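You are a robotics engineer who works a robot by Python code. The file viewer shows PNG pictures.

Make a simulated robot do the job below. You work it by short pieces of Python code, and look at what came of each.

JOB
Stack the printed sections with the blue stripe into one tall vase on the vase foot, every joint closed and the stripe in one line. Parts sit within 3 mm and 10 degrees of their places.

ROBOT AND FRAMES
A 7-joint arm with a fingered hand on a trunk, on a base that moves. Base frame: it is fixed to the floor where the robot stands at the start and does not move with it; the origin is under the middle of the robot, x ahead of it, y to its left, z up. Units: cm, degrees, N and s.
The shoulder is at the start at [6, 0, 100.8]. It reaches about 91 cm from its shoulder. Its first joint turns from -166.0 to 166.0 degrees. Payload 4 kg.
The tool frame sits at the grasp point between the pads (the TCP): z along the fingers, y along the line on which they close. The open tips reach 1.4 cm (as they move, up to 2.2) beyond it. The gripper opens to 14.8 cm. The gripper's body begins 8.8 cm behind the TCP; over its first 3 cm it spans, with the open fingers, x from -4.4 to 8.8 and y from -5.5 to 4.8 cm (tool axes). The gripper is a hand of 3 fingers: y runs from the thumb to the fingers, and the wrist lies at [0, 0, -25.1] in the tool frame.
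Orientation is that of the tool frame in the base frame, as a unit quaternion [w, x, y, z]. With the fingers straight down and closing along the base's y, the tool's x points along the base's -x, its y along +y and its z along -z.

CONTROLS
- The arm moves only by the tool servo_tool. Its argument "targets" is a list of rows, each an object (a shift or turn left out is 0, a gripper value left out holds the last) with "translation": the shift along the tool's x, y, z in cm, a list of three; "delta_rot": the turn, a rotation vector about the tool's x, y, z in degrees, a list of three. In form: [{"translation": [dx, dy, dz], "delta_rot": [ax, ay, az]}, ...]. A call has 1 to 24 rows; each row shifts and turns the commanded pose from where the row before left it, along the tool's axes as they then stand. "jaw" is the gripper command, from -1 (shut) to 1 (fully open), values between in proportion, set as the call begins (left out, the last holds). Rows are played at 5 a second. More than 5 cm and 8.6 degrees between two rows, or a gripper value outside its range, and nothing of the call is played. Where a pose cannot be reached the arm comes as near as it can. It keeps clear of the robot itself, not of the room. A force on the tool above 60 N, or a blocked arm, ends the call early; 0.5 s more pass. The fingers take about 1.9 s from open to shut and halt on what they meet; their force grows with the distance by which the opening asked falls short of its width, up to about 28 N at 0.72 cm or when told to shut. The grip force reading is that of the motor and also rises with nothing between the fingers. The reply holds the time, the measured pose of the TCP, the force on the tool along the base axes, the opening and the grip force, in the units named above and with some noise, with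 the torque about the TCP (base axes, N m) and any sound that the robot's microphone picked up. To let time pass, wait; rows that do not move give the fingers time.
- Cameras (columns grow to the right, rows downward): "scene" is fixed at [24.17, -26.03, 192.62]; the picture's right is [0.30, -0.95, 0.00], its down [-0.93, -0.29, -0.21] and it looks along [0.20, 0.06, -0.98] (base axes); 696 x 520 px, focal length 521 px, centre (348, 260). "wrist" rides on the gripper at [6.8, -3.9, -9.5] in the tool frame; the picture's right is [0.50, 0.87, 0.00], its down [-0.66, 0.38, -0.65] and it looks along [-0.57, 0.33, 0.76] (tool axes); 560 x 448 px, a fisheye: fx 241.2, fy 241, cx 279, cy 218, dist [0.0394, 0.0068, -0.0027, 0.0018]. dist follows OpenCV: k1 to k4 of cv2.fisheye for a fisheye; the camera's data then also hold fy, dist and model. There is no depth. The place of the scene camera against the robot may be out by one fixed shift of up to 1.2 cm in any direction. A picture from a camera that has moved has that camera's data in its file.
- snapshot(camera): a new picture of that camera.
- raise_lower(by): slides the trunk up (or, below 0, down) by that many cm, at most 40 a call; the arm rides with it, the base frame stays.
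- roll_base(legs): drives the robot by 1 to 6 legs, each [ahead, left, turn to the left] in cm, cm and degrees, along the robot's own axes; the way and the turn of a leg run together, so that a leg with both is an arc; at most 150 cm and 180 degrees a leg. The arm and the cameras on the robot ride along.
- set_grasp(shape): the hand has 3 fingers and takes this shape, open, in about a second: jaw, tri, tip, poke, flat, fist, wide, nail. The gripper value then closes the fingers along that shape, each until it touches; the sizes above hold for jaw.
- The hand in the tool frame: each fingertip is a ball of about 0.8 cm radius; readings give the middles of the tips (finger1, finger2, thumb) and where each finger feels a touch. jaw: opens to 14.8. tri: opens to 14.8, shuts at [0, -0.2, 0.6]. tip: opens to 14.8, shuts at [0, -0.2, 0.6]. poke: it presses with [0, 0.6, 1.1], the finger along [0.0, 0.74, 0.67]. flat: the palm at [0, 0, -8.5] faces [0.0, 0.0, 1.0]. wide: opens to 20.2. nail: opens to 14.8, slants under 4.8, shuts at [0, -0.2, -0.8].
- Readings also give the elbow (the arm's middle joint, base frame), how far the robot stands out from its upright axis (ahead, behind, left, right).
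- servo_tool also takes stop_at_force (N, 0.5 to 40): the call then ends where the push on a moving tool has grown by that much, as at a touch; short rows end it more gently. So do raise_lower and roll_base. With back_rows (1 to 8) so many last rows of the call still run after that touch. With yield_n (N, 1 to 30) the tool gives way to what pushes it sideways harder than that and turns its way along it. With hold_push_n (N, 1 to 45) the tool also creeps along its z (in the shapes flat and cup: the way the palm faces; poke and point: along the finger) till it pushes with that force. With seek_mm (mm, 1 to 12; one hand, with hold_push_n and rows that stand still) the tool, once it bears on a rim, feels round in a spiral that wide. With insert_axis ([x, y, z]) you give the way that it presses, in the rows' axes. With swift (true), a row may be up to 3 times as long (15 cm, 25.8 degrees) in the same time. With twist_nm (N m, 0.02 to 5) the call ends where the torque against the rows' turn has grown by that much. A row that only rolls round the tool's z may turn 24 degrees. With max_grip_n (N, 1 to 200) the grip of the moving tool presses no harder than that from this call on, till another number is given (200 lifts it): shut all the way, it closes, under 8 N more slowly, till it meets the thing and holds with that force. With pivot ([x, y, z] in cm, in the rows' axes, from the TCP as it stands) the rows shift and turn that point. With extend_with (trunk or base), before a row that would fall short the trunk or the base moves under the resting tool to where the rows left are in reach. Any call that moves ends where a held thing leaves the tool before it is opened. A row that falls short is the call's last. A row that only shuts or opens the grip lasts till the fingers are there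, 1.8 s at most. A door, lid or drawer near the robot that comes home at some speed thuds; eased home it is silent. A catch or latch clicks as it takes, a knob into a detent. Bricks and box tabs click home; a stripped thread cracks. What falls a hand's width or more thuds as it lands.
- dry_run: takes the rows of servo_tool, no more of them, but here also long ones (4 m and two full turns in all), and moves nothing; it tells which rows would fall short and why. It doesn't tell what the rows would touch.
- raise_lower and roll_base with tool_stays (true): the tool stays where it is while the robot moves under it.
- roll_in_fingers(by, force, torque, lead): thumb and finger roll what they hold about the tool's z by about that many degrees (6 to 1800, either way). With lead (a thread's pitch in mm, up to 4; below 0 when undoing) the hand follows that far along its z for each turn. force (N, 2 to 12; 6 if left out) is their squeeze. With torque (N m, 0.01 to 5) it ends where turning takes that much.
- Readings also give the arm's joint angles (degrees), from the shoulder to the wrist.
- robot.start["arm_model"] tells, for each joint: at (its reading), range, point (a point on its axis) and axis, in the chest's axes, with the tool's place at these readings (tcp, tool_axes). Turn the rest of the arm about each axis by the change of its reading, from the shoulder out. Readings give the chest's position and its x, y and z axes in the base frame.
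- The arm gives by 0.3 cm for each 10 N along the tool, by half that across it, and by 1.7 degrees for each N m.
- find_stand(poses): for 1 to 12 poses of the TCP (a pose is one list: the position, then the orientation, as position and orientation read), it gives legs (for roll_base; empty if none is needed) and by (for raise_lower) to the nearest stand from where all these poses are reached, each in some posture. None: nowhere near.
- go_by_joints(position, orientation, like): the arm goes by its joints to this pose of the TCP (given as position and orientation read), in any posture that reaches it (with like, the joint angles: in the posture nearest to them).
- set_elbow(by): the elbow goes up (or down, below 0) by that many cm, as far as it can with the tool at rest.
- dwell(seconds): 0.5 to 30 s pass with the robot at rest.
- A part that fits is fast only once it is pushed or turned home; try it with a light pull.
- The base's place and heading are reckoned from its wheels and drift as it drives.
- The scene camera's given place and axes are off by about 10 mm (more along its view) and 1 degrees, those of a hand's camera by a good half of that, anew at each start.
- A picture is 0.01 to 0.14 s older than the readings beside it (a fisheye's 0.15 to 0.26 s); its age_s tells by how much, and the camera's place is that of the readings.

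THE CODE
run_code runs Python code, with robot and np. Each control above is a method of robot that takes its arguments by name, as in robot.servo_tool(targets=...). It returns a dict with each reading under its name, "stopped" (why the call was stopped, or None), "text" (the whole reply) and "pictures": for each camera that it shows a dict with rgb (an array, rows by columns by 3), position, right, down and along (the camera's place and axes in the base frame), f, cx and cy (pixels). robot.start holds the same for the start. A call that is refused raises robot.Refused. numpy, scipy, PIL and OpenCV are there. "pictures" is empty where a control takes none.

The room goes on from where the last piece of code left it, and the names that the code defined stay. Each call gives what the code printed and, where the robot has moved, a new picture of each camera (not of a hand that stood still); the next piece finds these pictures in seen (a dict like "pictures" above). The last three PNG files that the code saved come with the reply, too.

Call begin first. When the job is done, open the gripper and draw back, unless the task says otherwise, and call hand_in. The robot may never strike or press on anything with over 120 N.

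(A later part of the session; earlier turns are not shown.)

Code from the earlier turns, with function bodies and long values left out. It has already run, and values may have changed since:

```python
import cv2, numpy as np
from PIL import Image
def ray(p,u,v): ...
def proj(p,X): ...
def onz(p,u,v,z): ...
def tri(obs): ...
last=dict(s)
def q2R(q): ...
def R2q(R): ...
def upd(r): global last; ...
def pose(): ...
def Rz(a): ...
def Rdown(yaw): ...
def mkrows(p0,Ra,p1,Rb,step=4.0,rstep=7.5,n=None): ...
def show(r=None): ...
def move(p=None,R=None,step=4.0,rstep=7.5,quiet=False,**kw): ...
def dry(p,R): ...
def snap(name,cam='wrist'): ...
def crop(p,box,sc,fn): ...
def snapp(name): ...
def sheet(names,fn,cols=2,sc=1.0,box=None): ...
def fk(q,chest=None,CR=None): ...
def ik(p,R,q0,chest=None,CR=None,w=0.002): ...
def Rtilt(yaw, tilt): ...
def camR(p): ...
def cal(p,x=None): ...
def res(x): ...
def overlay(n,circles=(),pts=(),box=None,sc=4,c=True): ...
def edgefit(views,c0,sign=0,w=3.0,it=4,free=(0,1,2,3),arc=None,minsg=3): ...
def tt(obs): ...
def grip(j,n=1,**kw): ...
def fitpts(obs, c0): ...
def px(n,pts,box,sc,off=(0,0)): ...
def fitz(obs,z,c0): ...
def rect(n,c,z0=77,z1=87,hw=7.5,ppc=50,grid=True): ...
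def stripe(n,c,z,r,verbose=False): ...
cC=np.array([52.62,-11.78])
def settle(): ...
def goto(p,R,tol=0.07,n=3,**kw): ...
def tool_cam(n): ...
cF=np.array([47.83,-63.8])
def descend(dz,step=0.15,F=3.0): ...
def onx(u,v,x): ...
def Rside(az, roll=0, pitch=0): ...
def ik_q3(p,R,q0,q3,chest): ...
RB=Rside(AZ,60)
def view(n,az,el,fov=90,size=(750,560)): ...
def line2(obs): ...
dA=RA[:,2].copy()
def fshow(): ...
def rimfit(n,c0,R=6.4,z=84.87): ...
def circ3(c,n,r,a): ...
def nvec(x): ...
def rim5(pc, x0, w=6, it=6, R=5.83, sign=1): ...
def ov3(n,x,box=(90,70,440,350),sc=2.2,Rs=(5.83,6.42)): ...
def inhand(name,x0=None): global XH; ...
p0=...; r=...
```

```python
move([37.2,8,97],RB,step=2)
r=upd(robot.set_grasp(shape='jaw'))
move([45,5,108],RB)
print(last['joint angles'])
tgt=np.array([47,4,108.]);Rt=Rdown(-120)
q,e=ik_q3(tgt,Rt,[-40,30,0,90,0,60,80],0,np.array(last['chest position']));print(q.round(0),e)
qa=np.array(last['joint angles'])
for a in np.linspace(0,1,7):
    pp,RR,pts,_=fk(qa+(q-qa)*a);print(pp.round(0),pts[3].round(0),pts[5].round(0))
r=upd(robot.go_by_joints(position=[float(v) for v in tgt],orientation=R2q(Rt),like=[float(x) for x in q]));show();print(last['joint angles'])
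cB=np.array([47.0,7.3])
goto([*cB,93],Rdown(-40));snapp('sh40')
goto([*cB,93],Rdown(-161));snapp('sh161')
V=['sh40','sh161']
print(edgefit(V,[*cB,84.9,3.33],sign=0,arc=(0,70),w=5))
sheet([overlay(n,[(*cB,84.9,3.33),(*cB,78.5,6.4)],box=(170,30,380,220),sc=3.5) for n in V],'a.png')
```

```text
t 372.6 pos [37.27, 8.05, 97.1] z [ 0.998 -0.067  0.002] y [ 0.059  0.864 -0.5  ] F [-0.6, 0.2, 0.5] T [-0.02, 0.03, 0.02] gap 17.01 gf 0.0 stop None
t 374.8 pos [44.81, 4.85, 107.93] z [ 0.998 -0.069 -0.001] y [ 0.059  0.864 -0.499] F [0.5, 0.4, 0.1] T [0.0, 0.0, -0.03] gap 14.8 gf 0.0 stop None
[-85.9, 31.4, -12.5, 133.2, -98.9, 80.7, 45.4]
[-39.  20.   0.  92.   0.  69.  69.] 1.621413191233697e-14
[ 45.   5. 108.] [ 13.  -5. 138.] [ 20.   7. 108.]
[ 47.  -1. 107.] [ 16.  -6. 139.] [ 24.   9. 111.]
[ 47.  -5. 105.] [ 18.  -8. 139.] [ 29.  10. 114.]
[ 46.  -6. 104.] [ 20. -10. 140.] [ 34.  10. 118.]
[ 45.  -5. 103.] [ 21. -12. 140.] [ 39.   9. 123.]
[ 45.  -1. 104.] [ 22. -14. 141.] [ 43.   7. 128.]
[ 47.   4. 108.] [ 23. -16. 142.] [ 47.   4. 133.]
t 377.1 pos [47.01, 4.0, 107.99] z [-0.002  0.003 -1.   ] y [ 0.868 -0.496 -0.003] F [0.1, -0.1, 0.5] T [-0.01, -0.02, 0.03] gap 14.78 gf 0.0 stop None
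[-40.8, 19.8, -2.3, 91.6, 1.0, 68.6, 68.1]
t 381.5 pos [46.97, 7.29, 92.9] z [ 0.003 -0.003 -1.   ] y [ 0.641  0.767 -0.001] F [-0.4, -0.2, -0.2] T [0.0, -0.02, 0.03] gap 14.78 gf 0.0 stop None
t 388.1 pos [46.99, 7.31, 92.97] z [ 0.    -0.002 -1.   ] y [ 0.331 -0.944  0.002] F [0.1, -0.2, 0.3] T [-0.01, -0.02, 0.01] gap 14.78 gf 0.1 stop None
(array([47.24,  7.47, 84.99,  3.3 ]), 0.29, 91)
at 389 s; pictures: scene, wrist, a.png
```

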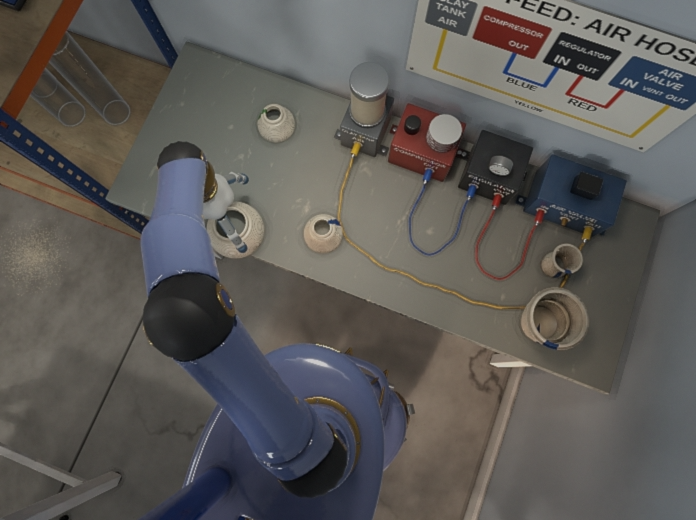

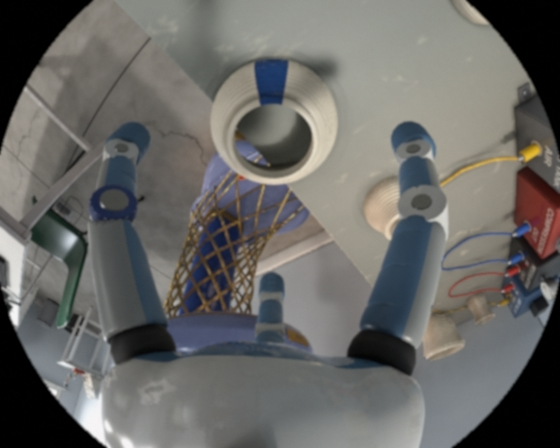

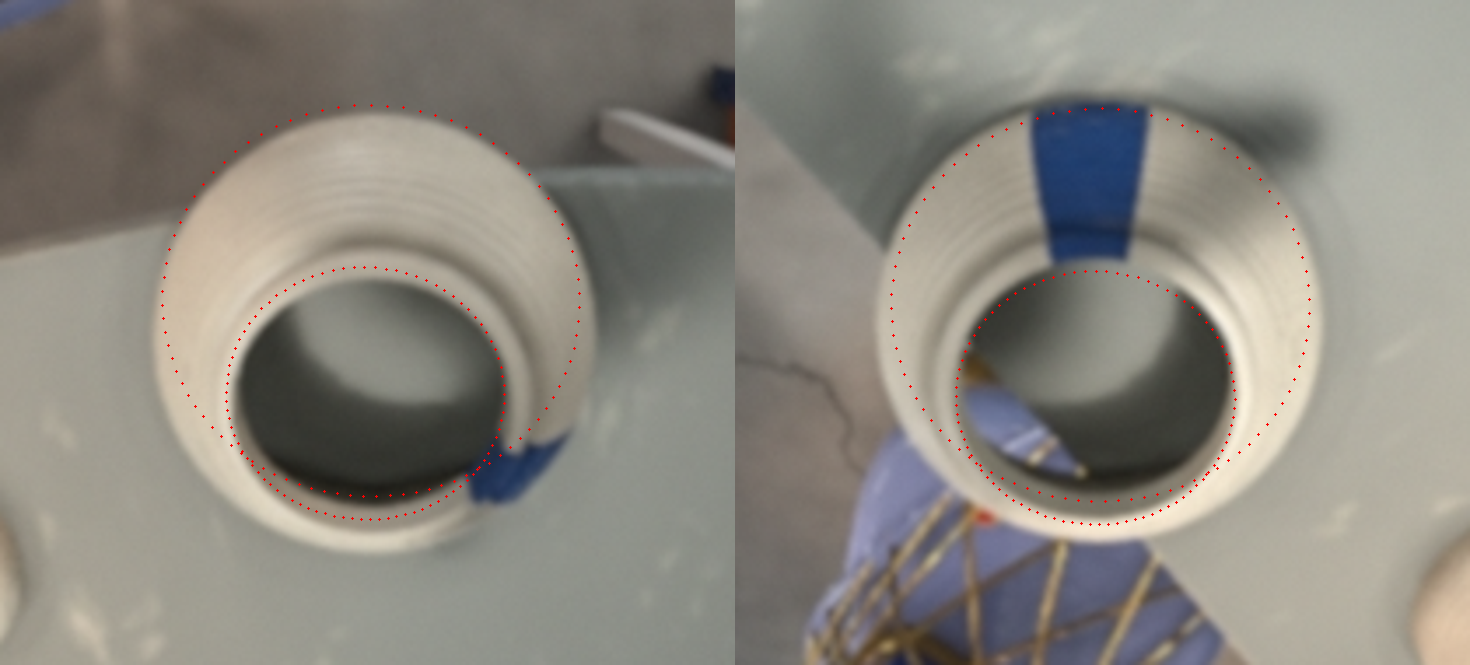

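```python
cB=np.array([47.24,7.47])
sB=[stripe(n,cB,84.9,3.55) for n in V]+[stripe('sh161',cB,82.5,5.35)];print(sB)
YB=-160
goto([*cB,88],Rdown(YB),step=1.5);snapp('shG')
c=edgefit(['shG'],[*cB,84.99,3.3],sign=1,arc=(0,70),w=5,free=(0,1));print(c,stripe('shG',cB,82.5,5.35))
if np.linalg.norm(c[0][:2]-cB)<0.3:
    r=move([*cB,80.35],Rdown(YB),step=0.5,stop_at_force=4)
    if not r['stopped']:
        goto([*cB,80.35],Rdown(YB))
        grip(-1,2,max_grip_n=13);fshow();fshow();snapp('shH0')
        PICK=pose()
```

```text
[(np.float64(49.0), np.float64(23.0)), (np.float64(52.0), np.float64(25.0)), (np.float64(52.0), np.float64(26.0))]
t 392.8 pos [47.35, 7.35, 87.94] z [ 0.003  0.007 -1.   ] y [ 0.343 -0.939 -0.005] F [-0.1, 0.6, -0.9] T [0.02, 0.0, 0.03] gap 14.78 gf 0.0 stop None
(array([47.28,  7.64, 84.99,  3.3 ]), 0.24, 34) (np.float64(52.2), np.float64(26.5))
t 397.0 pos [47.18, 7.72, 80.38] z [-0.005  0.003 -1.   ] y [ 0.339 -0.941 -0.005] F [0.8, -0.1, -0.6] T [0.01, 0.02, 0.04] gap 14.78 gf 0.1 stop None
t 399.3 pos [47.18, 7.53, 80.28] z [-0.004 -0.001 -1.   ] y [ 0.347 -0.938 -0.001] F [0.3, -0.7, 0.0] T [-0.02, 0.01, 0.0] gap 14.78 gf 0.0 stop None
gap 12.17 gf 12.9 r [6.86 6.87 6.62] z [0.58 0.74 0.74] F [1.1, -0.05, 1.33] T [-0.01, 0.02, -0.02]
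  touch [[5.48, 3.19, 0.81], [-5.58, 3.22, 0.64], [0.0, -6.17, 0.75]]
  world [[53.45, 6.42, 79.47], [43.09, 2.56, 79.68], [45.07, 13.3, 79.58]]
gap 12.17 gf 13.1 r [6.86 6.87 6.62] z [0.58 0.74 0.74] F [1.22, -0.4, 1.3] T [0.05, 0.02, -0.03]
  touch [[5.55, 3.21, 0.76], [-5.65, 3.19, 0.71], [-0.02, -6.18, 0.66]]
  world [[53.52, 6.43, 79.52], [43.0, 2.57, 79.61], [45.04, 13.31, 79.67]]
at 403 s; pictures: scene, wrist
```

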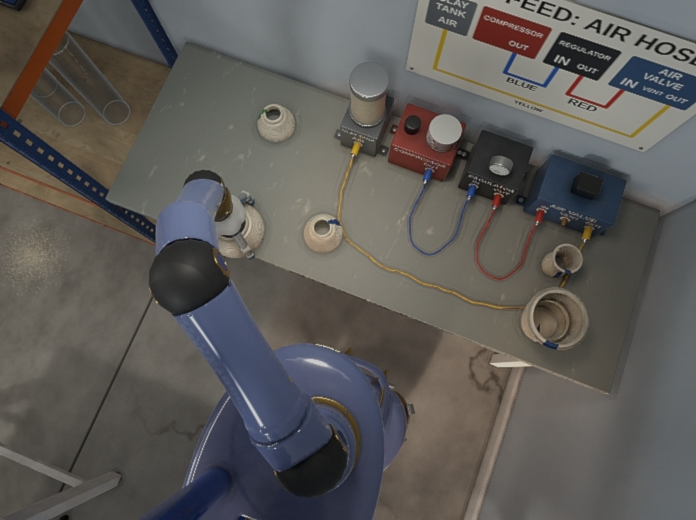

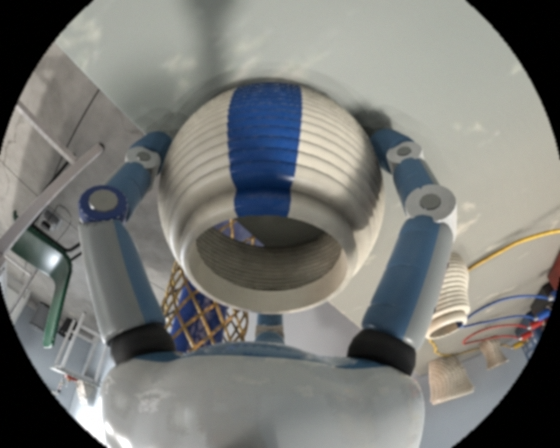

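```python
p0,Ra=pose()
move(p0+[0,0,1.2],Rdown(YB),step=0.3);fshow()
move(p0+[4,0,2],Rdown(YB),step=0.8);fshow();snapp('shH1')
for n in ('shH0','shH1'):
    t=tool_cam(n)
    print(edgefit([t],[0,0,4.65,3.3],sign=1,arc=(0,60),w=4,free=(0,1)),edgefit([t],[0,0,3.5,3.3],sign=1,arc=(100,180),w=4,free=(0,1,2)),stripe(t,(0,0),2.2,5.35),stripe(t,(0,0),0,6.25))
sheet([overlay(t,[(0,0,4.65,3.3),(0,0,-2.28,6.4),(0,0,3.45,4.55)],box=(130,60,410,330),sc=2.7) for t in('shH0T','shH1T')],'a.png')
```

```text
t 404.1 pos [47.22, 7.55, 81.56] z [-0.004  0.001 -1.   ] y [ 0.339 -0.941 -0.003] F [-0.4, 0.1, -2.1] T [0.02, -0.03, 0.01] gap 12.17 gf 13.1 stop None
gap 12.18 gf 13.0 r [6.86 6.98 6.62] z [0.58 0.67 0.74] F [0.23, 0.33, -2.24] T [-0.01, 0.01, 0.0]
  touch [[5.44, 3.09, 0.71], [-5.63, 3.24, 0.67], [0.04, -6.24, 0.74]]
  world [[53.38, 6.49, 80.8], [43.02, 2.59, 80.88], [45.14, 13.44, 80.82]]
t 406.3 pos [51.25, 7.37, 82.33] z [ 0.004  0.003 -1.   ] y [ 0.339 -0.941 -0.001] F [1.2, 0.4, -1.7] T [-0.02, 0.0, -0.04] gap 12.21 gf 13.4 stop None
gap 12.21 gf 13.5 r [6.77 6.82 6.76] z [0.58 0.72 0.61] F [-0.24, 0.2, -2.55] T [-0.03, -0.02, 0.01]
  touch [[5.5, 3.12, 0.69], [-5.58, 3.19, 0.68], [-0.05, -6.35, 0.69]]
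  world [[57.49, 6.33, 81.66], [47.09, 2.51, 81.62], [49.06, 13.36, 81.65]]
(array([-0.03,  0.03,  4.65,  3.3 ]), 0.42, 31) (array([0.19, 0.06, 3.6 , 3.3 ]), 0.22, 53) (np.float64(31.0), np.float64(28.0)) (np.float64(30.8), np.float64(26.5))
(array([0.03, 0.11, 4.65, 3.3 ]), 0.24, 21) (array([0.13, 0.12, 3.54, 3.3 ]), 0.2, 53) (np.float64(31.8), np.float64(27.5)) (np.float64(31.8), np.float64(26.5))
at 407 s; pictures: scene, wrist, a.png
```

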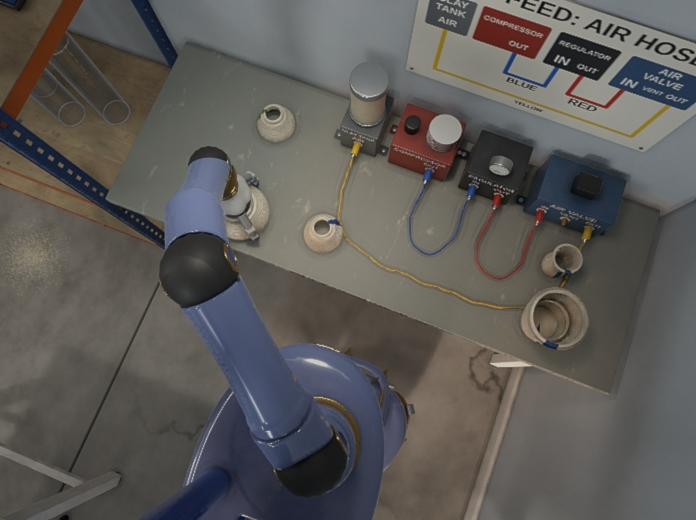

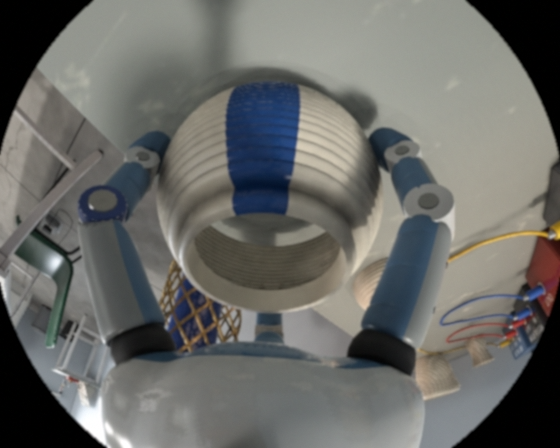

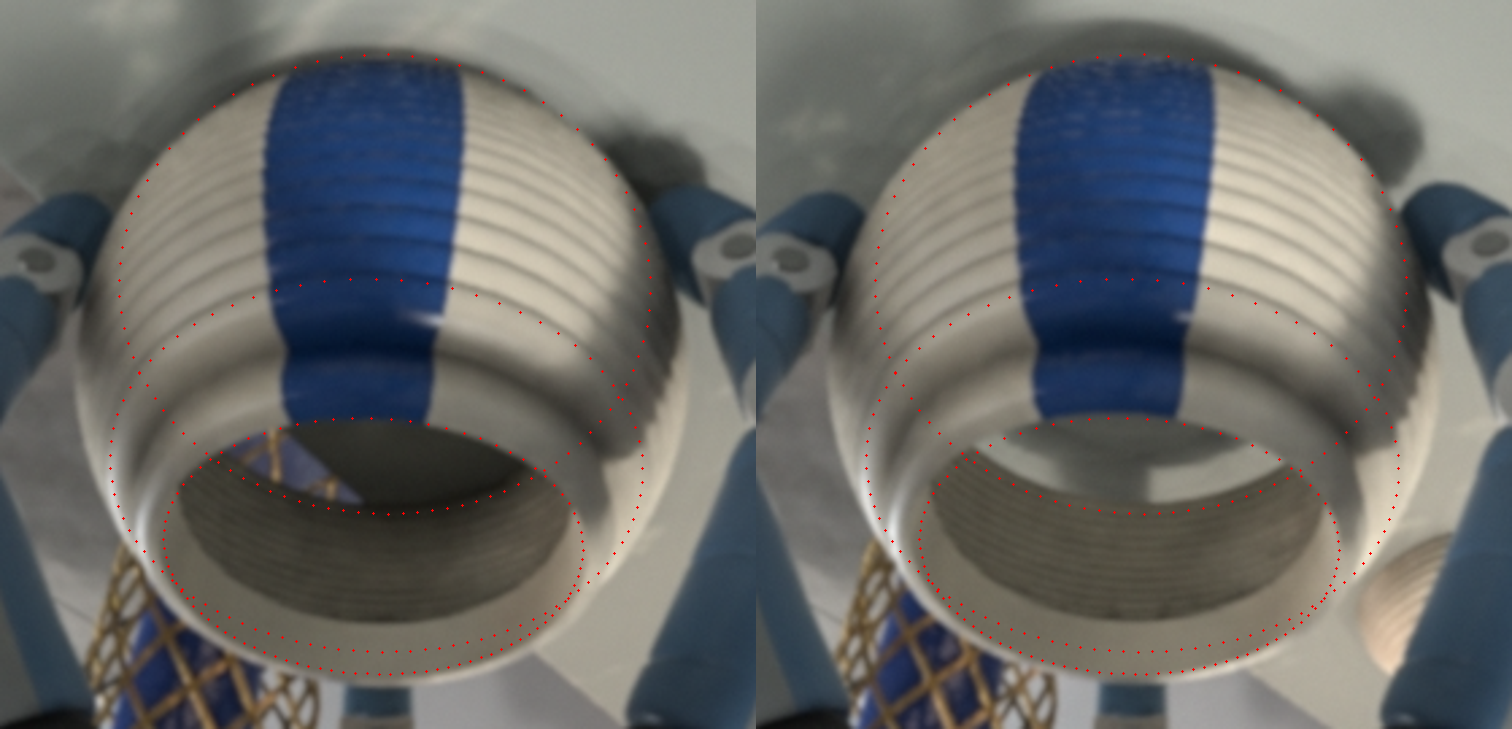

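```python
RP=Rdown(-33.2)
move([52,7,92],Rdown(YB),step=1.5,quiet=True)
move([54,-22,94],Rdown(-95),step=2,rstep=5,quiet=True)
move([55,-45,98],RP,step=2,rstep=5,quiet=True)
goto([56,-57,101],RP,step=2);snapp('stC2');fshow()
print(last['joint angles'],last['elbow'])
c=edgefit(['stC2'],[*cF,88.55,6.33],sign=-1,arc=(0,100),w=3,free=(0,1));print(c,stripe('stC2',cF,89.7,5.45))
t=tool_cam('stC2');print(edgefit([t],[0,0,4.65,3.3],sign=1,arc=(0,60),w=4,free=(0,1)),edgefit([t],[0,0,3.5,3.3],sign=1,arc=(100,180),w=4,free=(0,1,2)),stripe(t,(0,0),2.2,5.35))
Image.fromarray(overlay('stC2',[(*cF,88.55,6.33),(*cF,89.7,5.3)],box=(100,0,400,200),sc=4)).save('a.png')
```

```text
t 421.3 pos [55.82, -56.92, 101.06] z [ 0.009  0.002 -1.   ] y [0.547 0.837 0.006] F [0.2, 0.6, -3.1] T [-0.01, 0.01, 0.02] gap 12.17 gf 12.6 stop None
gap 12.17 gf 12.8 r [6.84 6.93 6.76] z [0.64 0.7  0.61] F [0.46, -0.29, -2.19] T [0.02, -0.02, -0.02]
  touch [[5.52, 3.0, 0.67], [-5.58, 3.16, 0.71], [0.06, -6.25, 0.65]]
  world [[52.84, -51.41, 100.38], [62.23, -57.34, 100.42], [52.36, -62.14, 100.38]]
[39.7, 38.2, 6.7, 74.7, -4.2, 67.1, -89.6] [29.46, -40.16, 135.3]
(array([ 47.87, -63.82,  88.55,   6.33]), 0.13, 22) (np.float64(41.8), np.float64(16.5))
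(array([0.05, 0.12, 4.65, 3.3 ]), 0.27, 30) (array([0.19, 0.15, 3.52, 3.3 ]), 0.21, 53) (np.float64(37.2), np.float64(17.5))
at 422 s; pictures: scene, wrist, a.png
```

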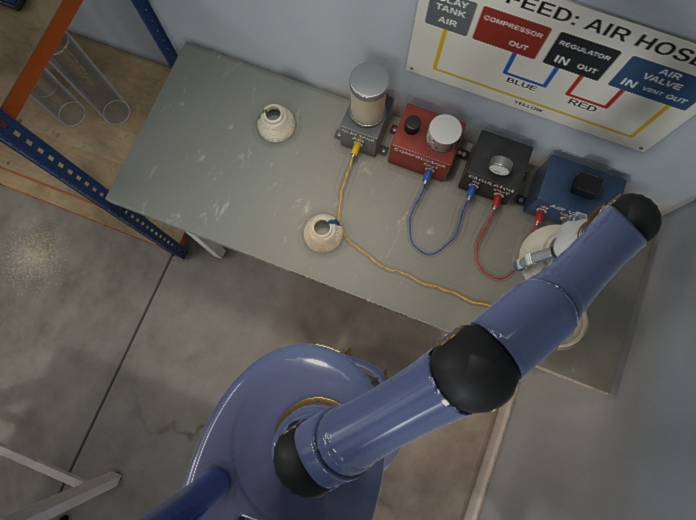

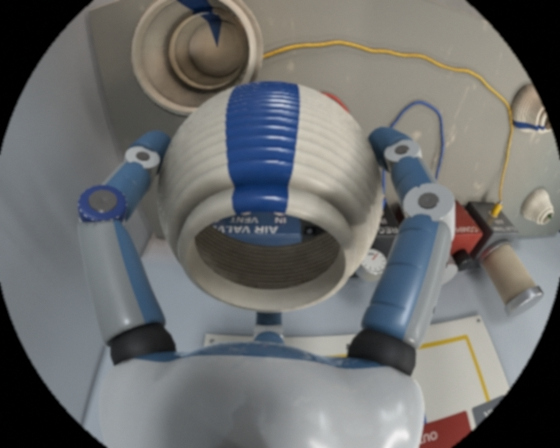

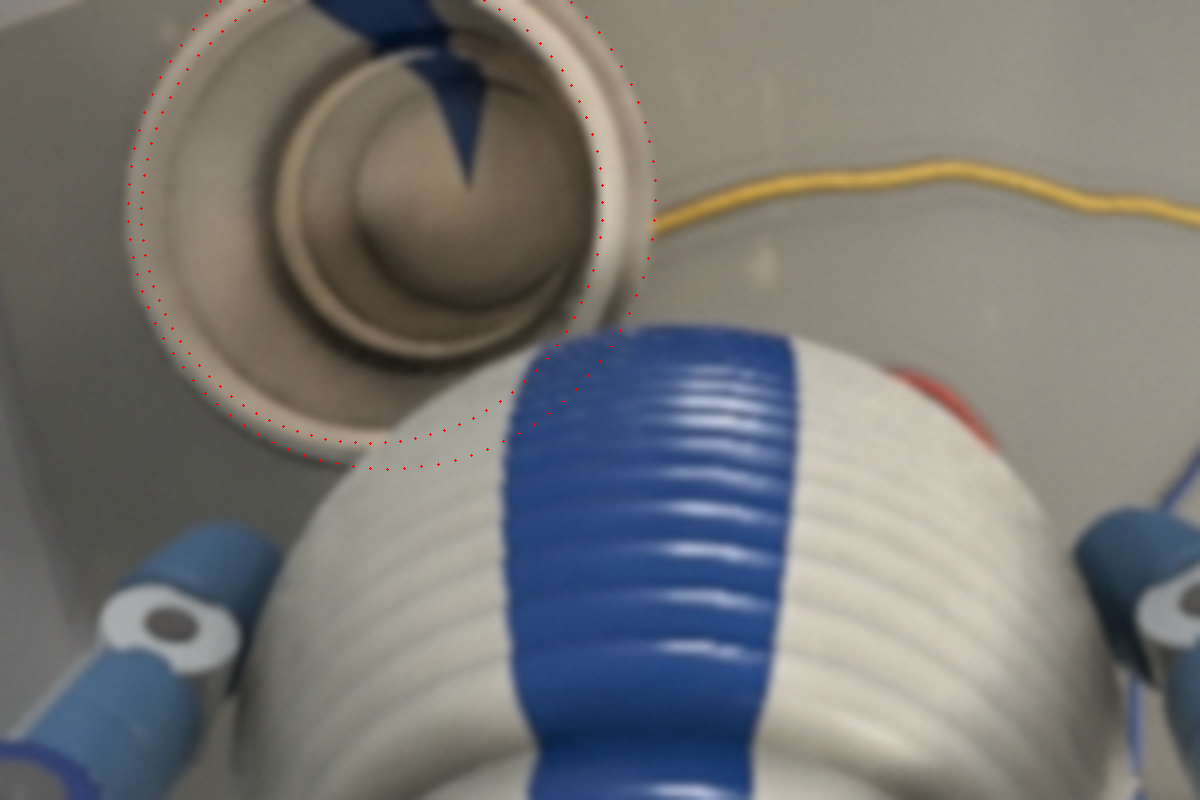

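```python
cS=np.array([47.86,-63.84]);tp=cS+[0.07,0.02]
move([*tp,97],RP,step=2,quiet=True)
goto([*tp,93.2],RP,step=1,tol=0.05,n=4)
r=descend(2.8)
snapp('shP')
```

```text
t 430.2 pos [48.19, -63.84, 93.22] z [-0.001 -0.004 -1.   ] y [ 0.55   0.835 -0.004] F [1.0, 0.1, -2.4] T [-0.02, -0.01, -0.01] gap 12.17 gf 13.1 stop None
stopped in row 16: the force on the tool changed by as much as was asked; the commanded pose now lies on the row's line, as far along as the tool got [] | pos [47.96, -63.93, 91.14] F [0.04, 0.22, -1.21] T [-0.08, 0.01, 0.04] gap 12.18 [[5.47, 3.13, 0.7], [-5.53, 3.0, 0.75], [-0.03, -6.19, 0.75]]
at 435 s; pictures: scene, wrist
```

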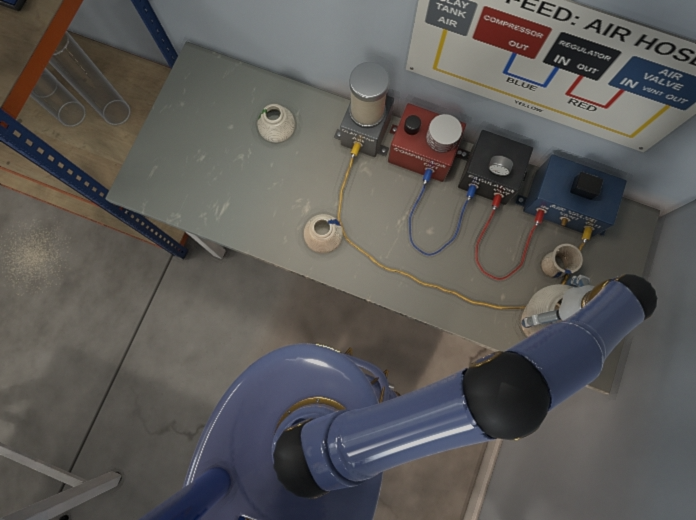

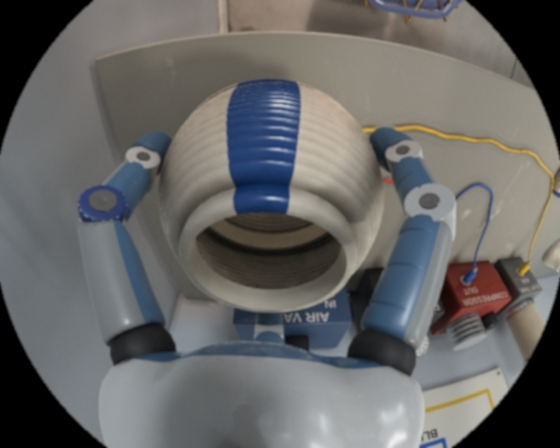

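```python
r=descend(0.6,step=0.1,F=6)
r=grip(1,3);print(r['finger_gap'],r['ft_force'],r.get('touch'))
p0,Ra=pose()
move([p0[0],p0[1],99],Ra,step=0.8,stop_at_force=4)
move([*cS,103],RP);snapp('st2a')
move([*cS,103],Rdown(-120),quiet=True);snapp('st2b')
move([*cS,103],Rdown(-200),quiet=True);snapp('st2c')
V=['st2a','st2b','st2c']
c=edgefit(V,[*cS,95.6,3.3],sign=1,arc=(0,70),w=4);print(c,[stripe(n,c[0][:2],95.5,3.55) for n in V],stripe('st2a',c[0][:2],93.2,5.35))
move([*cS,103],Rdown(-100),quiet=True)
move([47,-46,103],Rdown(-100),quiet=True)
move([45,-50,94],Rtilt(-95,45));snapp('st2s')
sheet([overlay(n,[(*c[0][:2],c[0][2],3.3)],box=(170,50,380,240),sc=3.5) for n in V],'a.png')
sheet([rect('st2s',cS,z0=77,z1=98,hw=9,ppc=45)],'b.png',cols=1)
```

```text
stopped in row 5: the force on the tool changed by as much as was asked; the commanded pose now lies on the row's line, as far along as the tool got [] | pos [47.95, -63.9, 91.14] F [0.0, -0.44, -0.27] T [-0.11, 0.01, 0.04] gap 12.18 [[5.44, 3.09, 0.67], [-5.64, 3.1, 0.68], [0.02, -6.21, 0.67]]
14.75 [0.2, 0.9, 0.1] None
t 442.6 pos [48.07, -63.74, 98.84] z [ 0.001 -0.002 -1.   ] y [ 0.55   0.835 -0.001] F [-0.1, -0.7, 0.6] T [0.01, 0.01, 0.0] gap 14.75 gf 0.0 stop None
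t 443.5 pos [47.81, -63.99, 103.09] z [-0.003  0.005 -1.   ] y [0.543 0.84  0.003] F [0.2, -0.1, -0.1] T [-0.01, -0.02, -0.01] gap 14.75 gf 0.0 stop None
(array([ 48.01, -63.69,  95.7 ,   3.36]), 0.24, 131) [(np.float64(179.0), np.float64(25.0)), (np.float64(179.5), np.float64(24.0)), (np.float64(178.2), np.float64(23.5))] (np.float64(184.2), np.float64(14.5))
t 456.7 pos [44.92, -50.06, 93.9] z [ 0.296 -0.632 -0.716] y [0.937 0.047 0.346] F [0.2, 0.1, -0.6] T [0.0, -0.01, 0.01] gap 14.75 gf 0.1 stop None
at 457 s; pictures: scene, wrist, a.png, b.png
```

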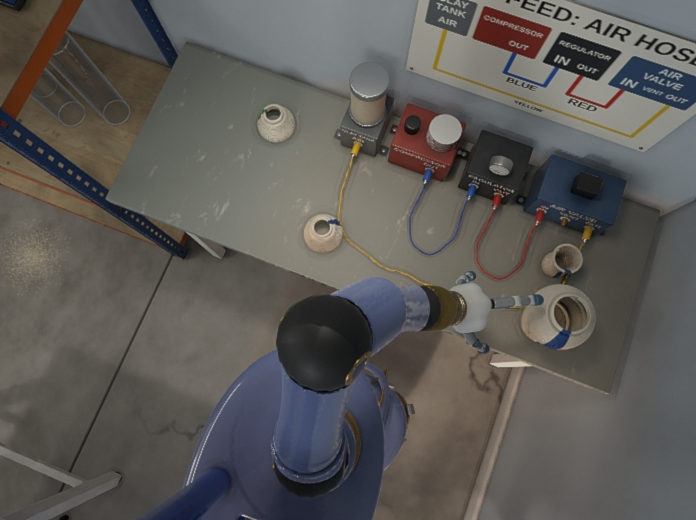

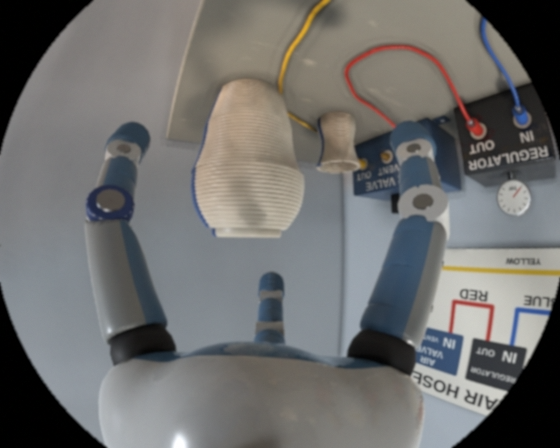

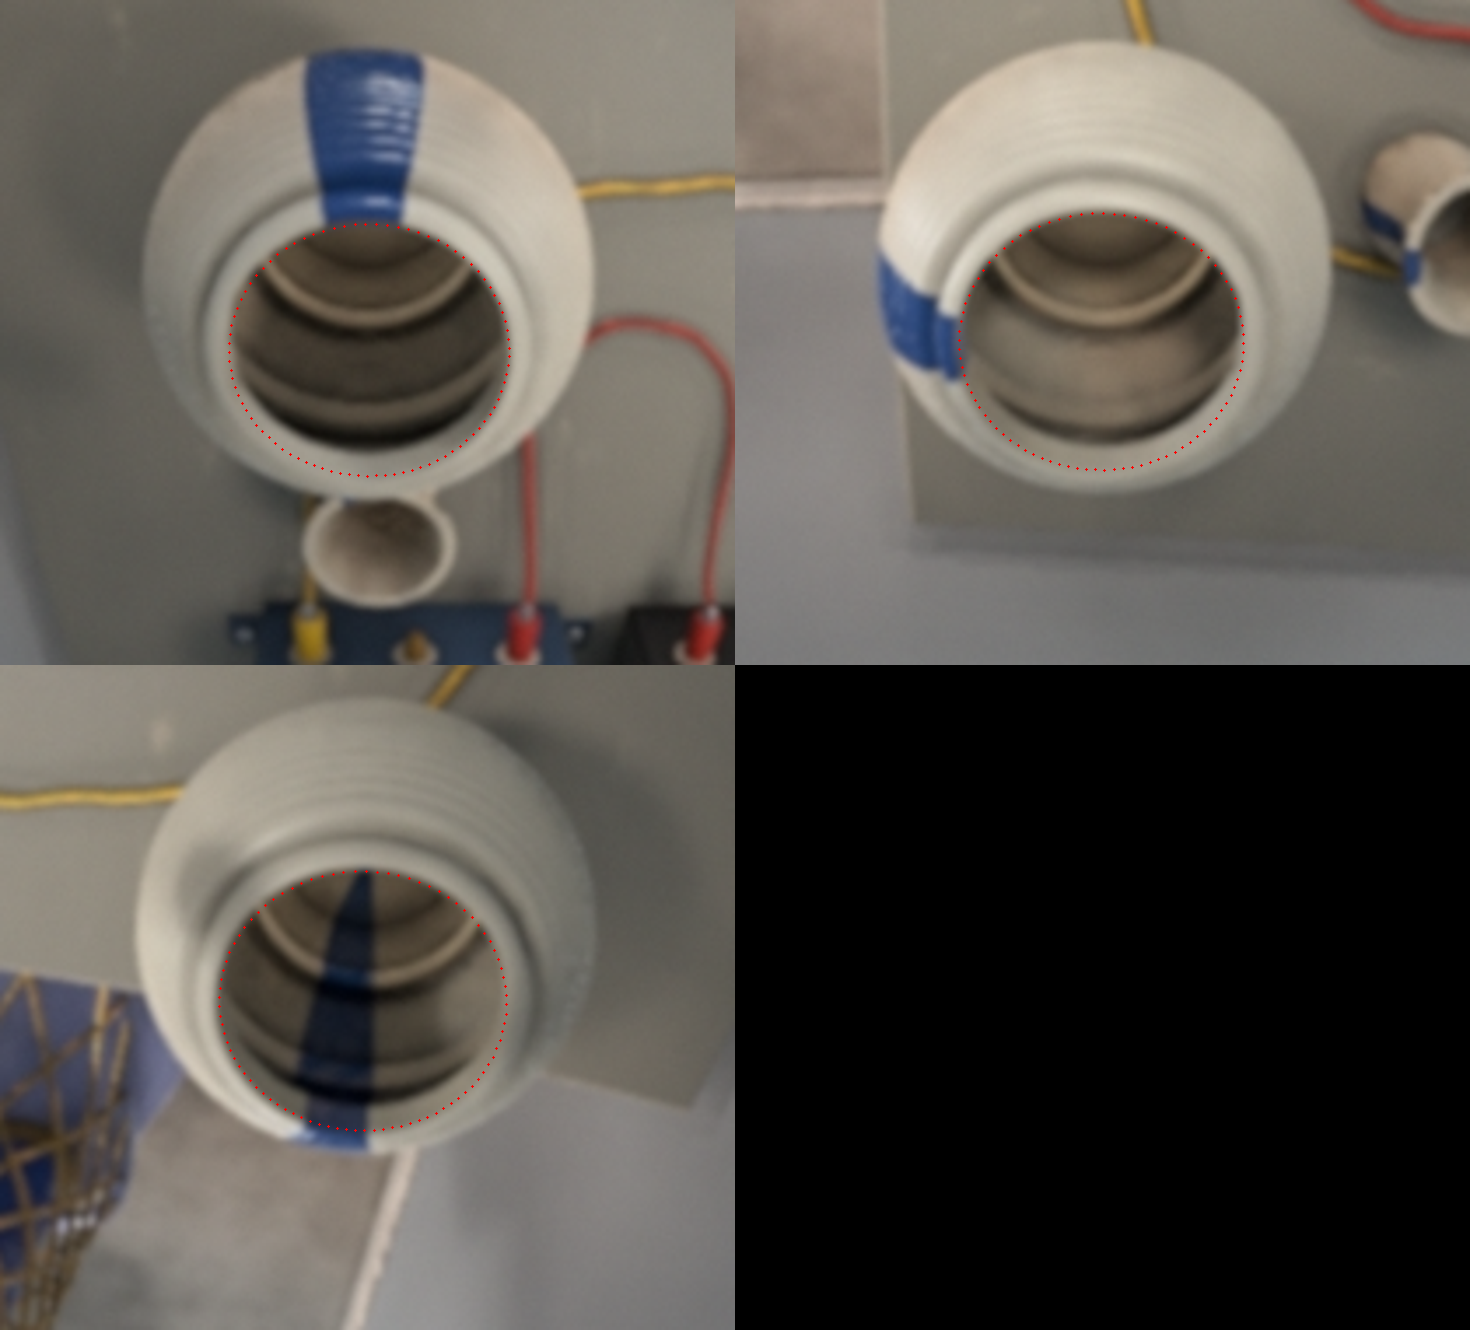

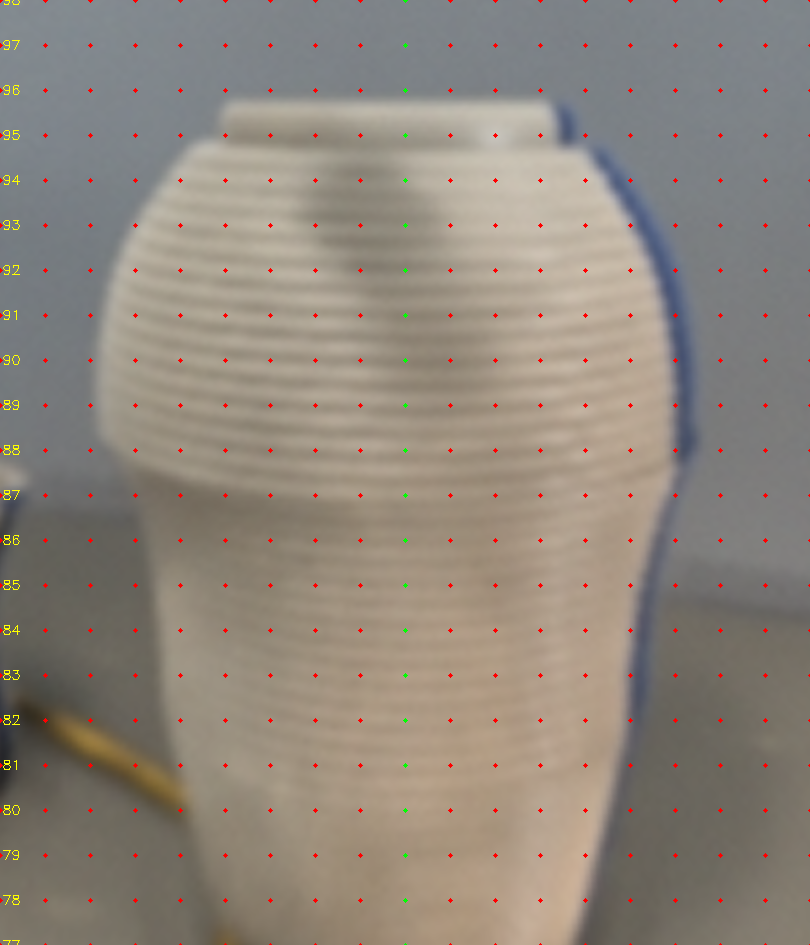

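```python
move([46,-46,103],Rdown(-100),quiet=True)
move([*cS,105],Rdown(-100),quiet=True)
V=[]
for yaw in (30,-60,-150,-240):
    if yaw==30: move([*cS,105],Rdown(-35),quiet=True)
    move([*cS,105],Rdown(yaw),quiet=True);settle();snapp(f'st2m{yaw}');V.append(f'st2m{yaw}');print(last['joint angles'][6],end=' ')
print()
print('shoulder lip',edgefit(V,[*cS,95.7,3.36],sign=1,arc=(0,70),w=3,free=(0,1,3)))
print('shoulder lip far',edgefit(V,[*cS,94.5,3.3],sign=1,arc=(110,180),w=3,free=(0,1,3)))
print('ring lip',edgefit(V,[*cS,89.8,5.55],sign=-1,arc=(150,180),w=3,free=(0,1,3)))
print('foot lip',edgefit(V,[*cS,84.15,4.45],sign=-1,arc=(135,180),w=2.5,free=(0,1,3)))
sheet([overlay(n,[(*cS,95.7,3.36),(*cS,84.15,4.45)],pts=[[*cS,79.03]],box=(200,70,350,210),sc=5) for n in V],'a.png')
```

```text
-161.3 -78.4 3.9 86.1 
shoulder lip (array([ 48.03, -63.67,  95.7 ,   3.35]), 0.25, 169)
shoulder lip far (array([ 48.  , -63.65,  94.5 ,   3.35]), 0.26, 166)
ring lip (array([ 47.89, -63.72,  89.8 ,   5.31]), 0.24, 80)
foot lip (array([ 47.91, -63.73,  84.15,   4.27]), 0.24, 120)
at 478 s; pictures: scene, wrist, a.png
```

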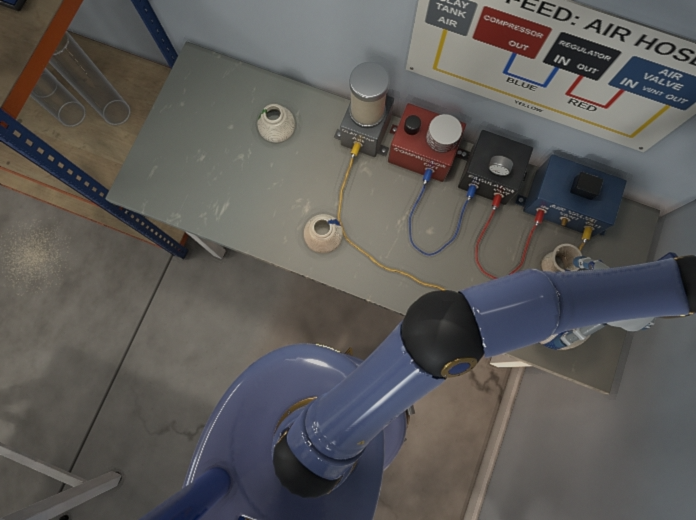

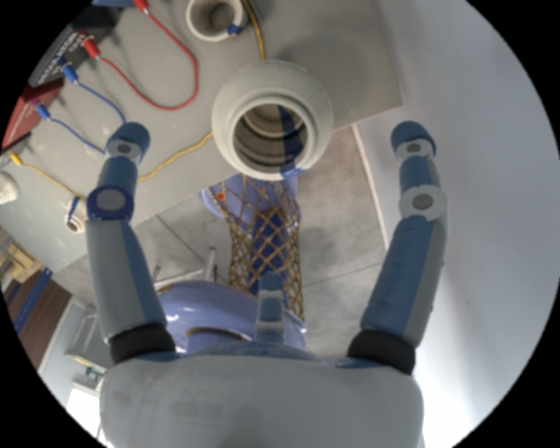

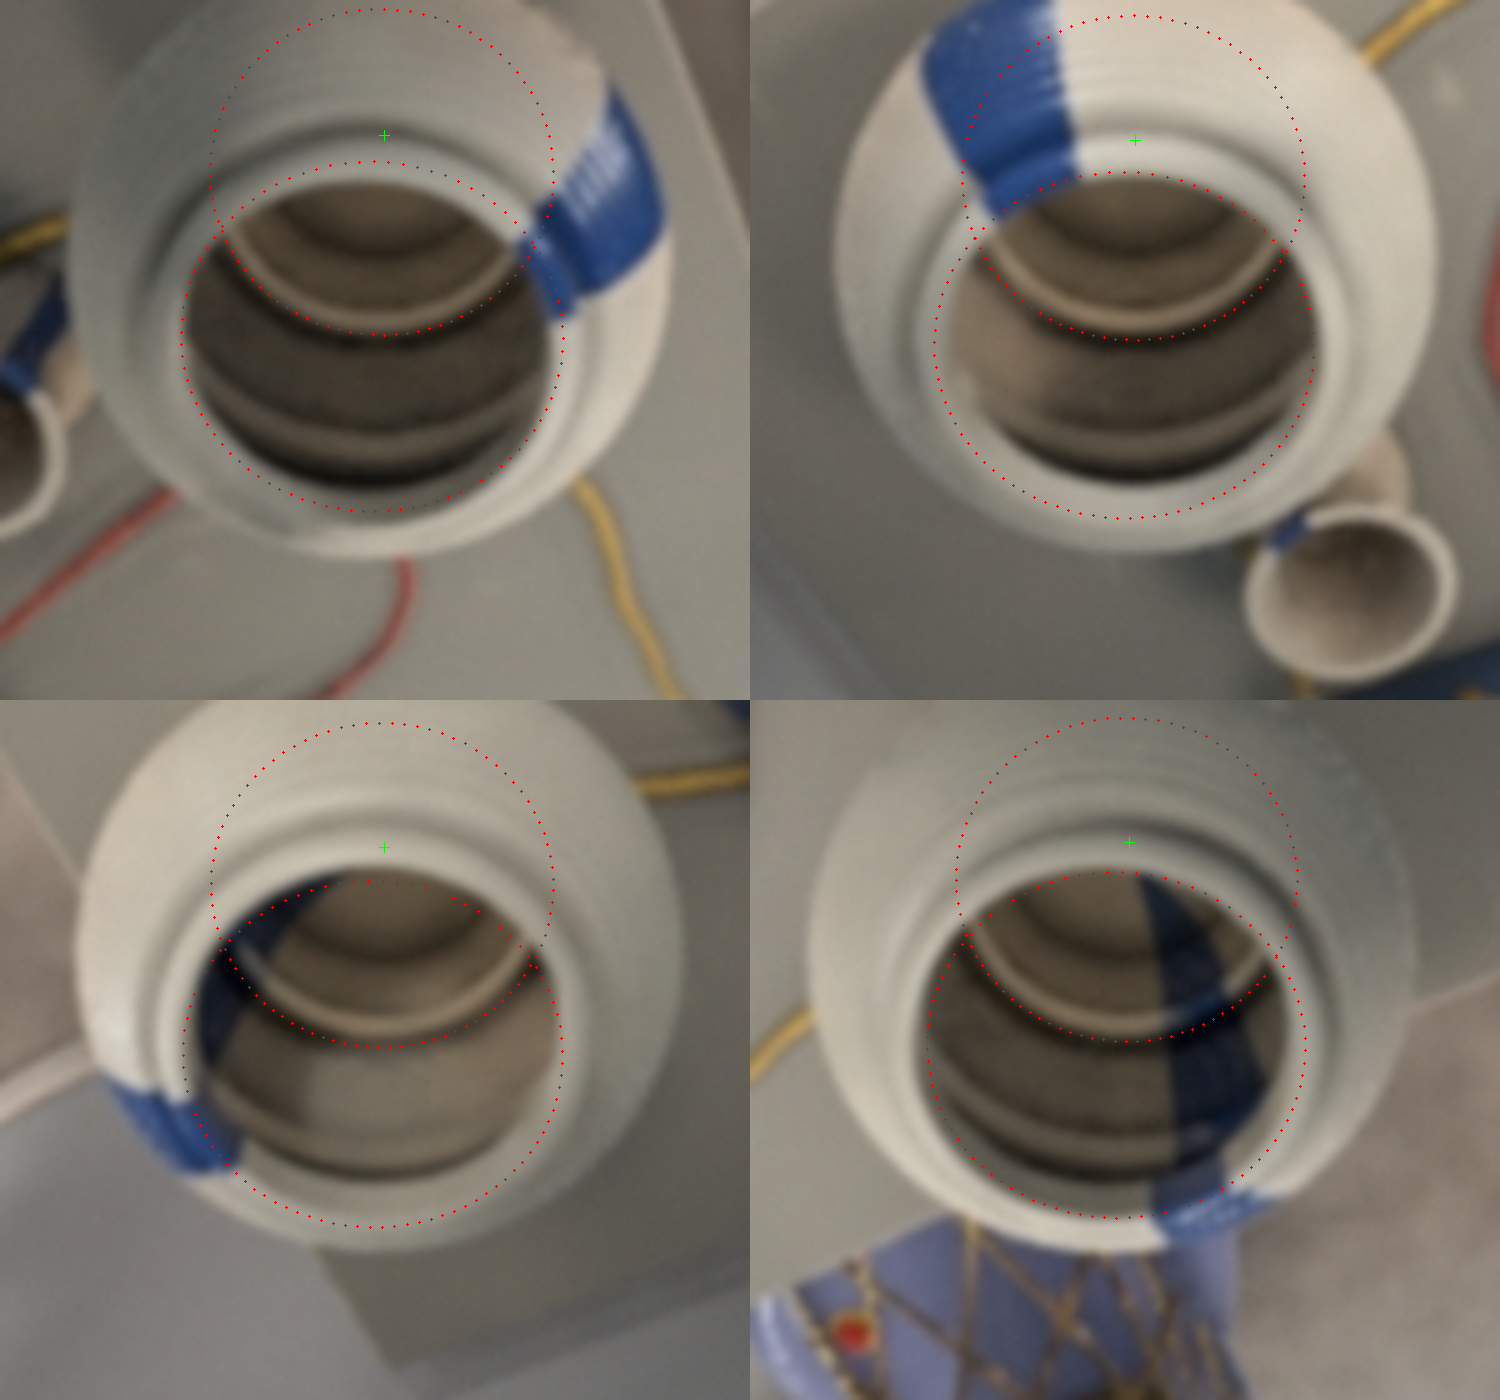

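```python
cS=np.array([47.92,-63.72])
move([48,-50,105],Rdown(-160),quiet=True)
move([50,-30,102],Rdown(-60),quiet=True)
move([*cC,93],Rdown(20),quiet=True);print(last['joint angles'])
YC=88
goto([*cC,89],Rdown(YC));print(last['joint angles'],last['elbow']);snapp('coG')
c=edgefit(['coG'],[*cC,84.13,1.73],sign=1,arc=(0,80),w=4,free=(0,1));print(c)
print(edgefit(['coG'],[*cC,78.6,4.55],sign=-1,arc=(0,70),w=3,free=(0,1)),stripe('coG',c[0][:2],84.1,2.0),stripe('coG',c[0][:2],81,3.55))
Image.fromarray(overlay('coG',[(*cC,84.13,1.73),(*cC,78.3,4.55)],box=(190,50,360,210),sc=5)).save('a.png')
```

```text
[-7.1, 28.1, 13.2, 109.1, -9.0, 43.9, -84.9]
t 492.1 pos [52.55, -11.81, 89.17] z [ 0.009  0.006 -1.   ] y [-1.     0.028 -0.008] F [-0.2, -0.1, 0.1] T [0.01, 0.01, 0.05] gap 14.75 gf 0.0 stop None
[4.9, 34.9, 28.4, 111.0, -25.0, 39.6, -139.8] [32.85, -25.63, 136.8]
(array([ 52.63, -11.86,  84.13,   1.73]), 0.25, 41)
(array([ 52.52, -11.68,  78.6 ,   4.55]), 0.25, 37) (np.float64(323.2), np.float64(23.5)) (np.float64(322.2), np.float64(24.5))
at 493 s; pictures: scene, wrist, a.png
```

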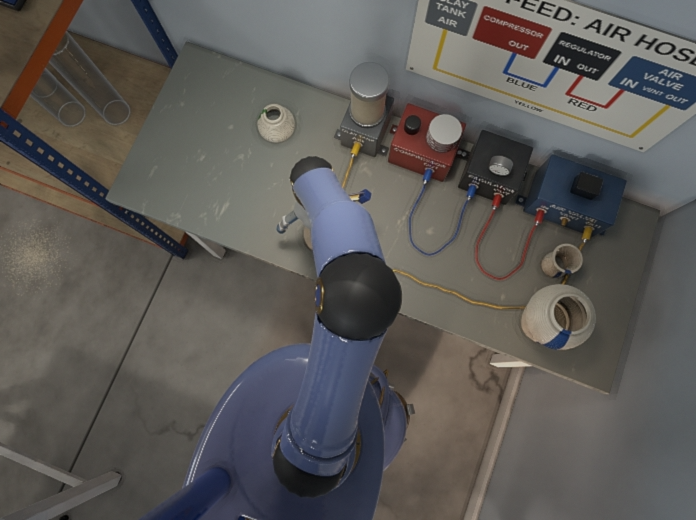

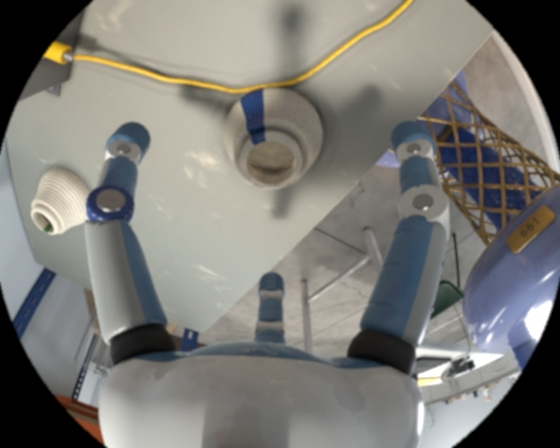

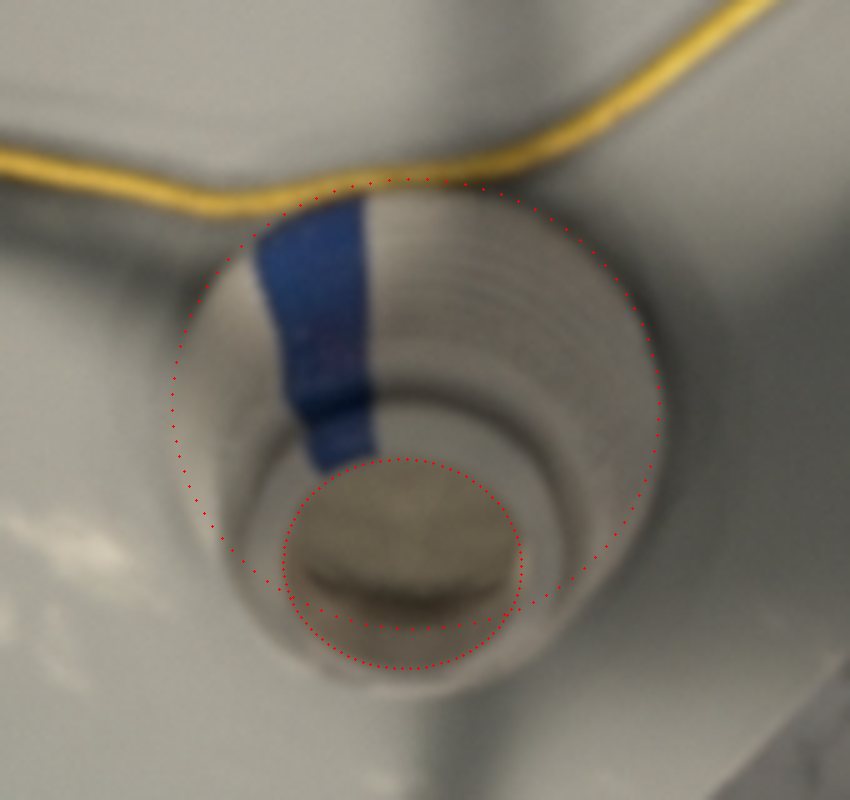

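```python
YC=104;cC=np.array([52.6,-11.78])
grip(0.55,2)
goto([*cC,86],Rdown(YC))
r=move([*cC,80.6],Rdown(YC),step=0.5,stop_at_force=4)
if not r['stopped']:
    goto([*cC,80.3],Rdown(YC),step=0.3)
    r=descend(last['position'][2]-79.85,step=0.1,F=3)
    grip(-1,2,max_grip_n=10);fshow();fshow();snapp('coH0');PICK=pose();print(last['position'])
```

```text
t 497.9 pos [52.49, -11.55, 86.08] z [ 0.001  0.002 -1.   ] y [-0.971 -0.239 -0.002] F [-0.8, -0.4, -0.1] T [-0.02, -0.01, -0.01] gap 11.3 gf 0.0 stop None
t 500.6 pos [52.68, -11.95, 80.43] z [ 0.004 -0.008 -1.   ] y [-0.969 -0.246 -0.002] F [0.5, 0.6, 0.2] T [0.04, 0.01, -0.02] gap 11.3 gf 0.0 stop None
t 502.8 pos [52.65, -11.77, 80.23] z [ 0.001  0.002 -1.   ] y [-0.972 -0.236 -0.002] F [0.1, 0.5, 0.3] T [0.04, 0.01, -0.01] gap 11.3 gf 0.1 stop None
None [] | pos [52.57, -11.72, 79.83] F [0.2, -0.08, 0.33] T [-0.03, 0.05, 0.0] gap 11.3 None
gap 8.23 gf 9.6 r [5.02 4.82 5.06] z [0.51 0.6  0.66] F [-0.62, -0.02, 1.22] T [-0.02, 0.0, 0.01]
  touch [[3.92, 2.21, 0.58], [-3.62, 2.2, 0.83], [-0.01, -4.54, 0.77]]
  world [[51.33, -16.05, 79.29], [49.54, -8.73, 79.05], [56.95, -10.63, 79.12]]
gap 8.23 gf 10.4 r [5.02 4.82 5.06] z [0.51 0.6  0.66] F [-0.95, 0.09, 1.98] T [-0.02, -0.04, 0.03]
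  touch [[3.88, 2.22, 0.63], [-3.58, 2.12, 0.74], [0.01, -4.51, 0.83]]
  world [[51.32, -16.02, 79.24], [49.64, -8.75, 79.14], [56.93, -10.65, 79.06]]
[52.55, -11.72, 79.88]
at 509 s; pictures: scene, wrist
```

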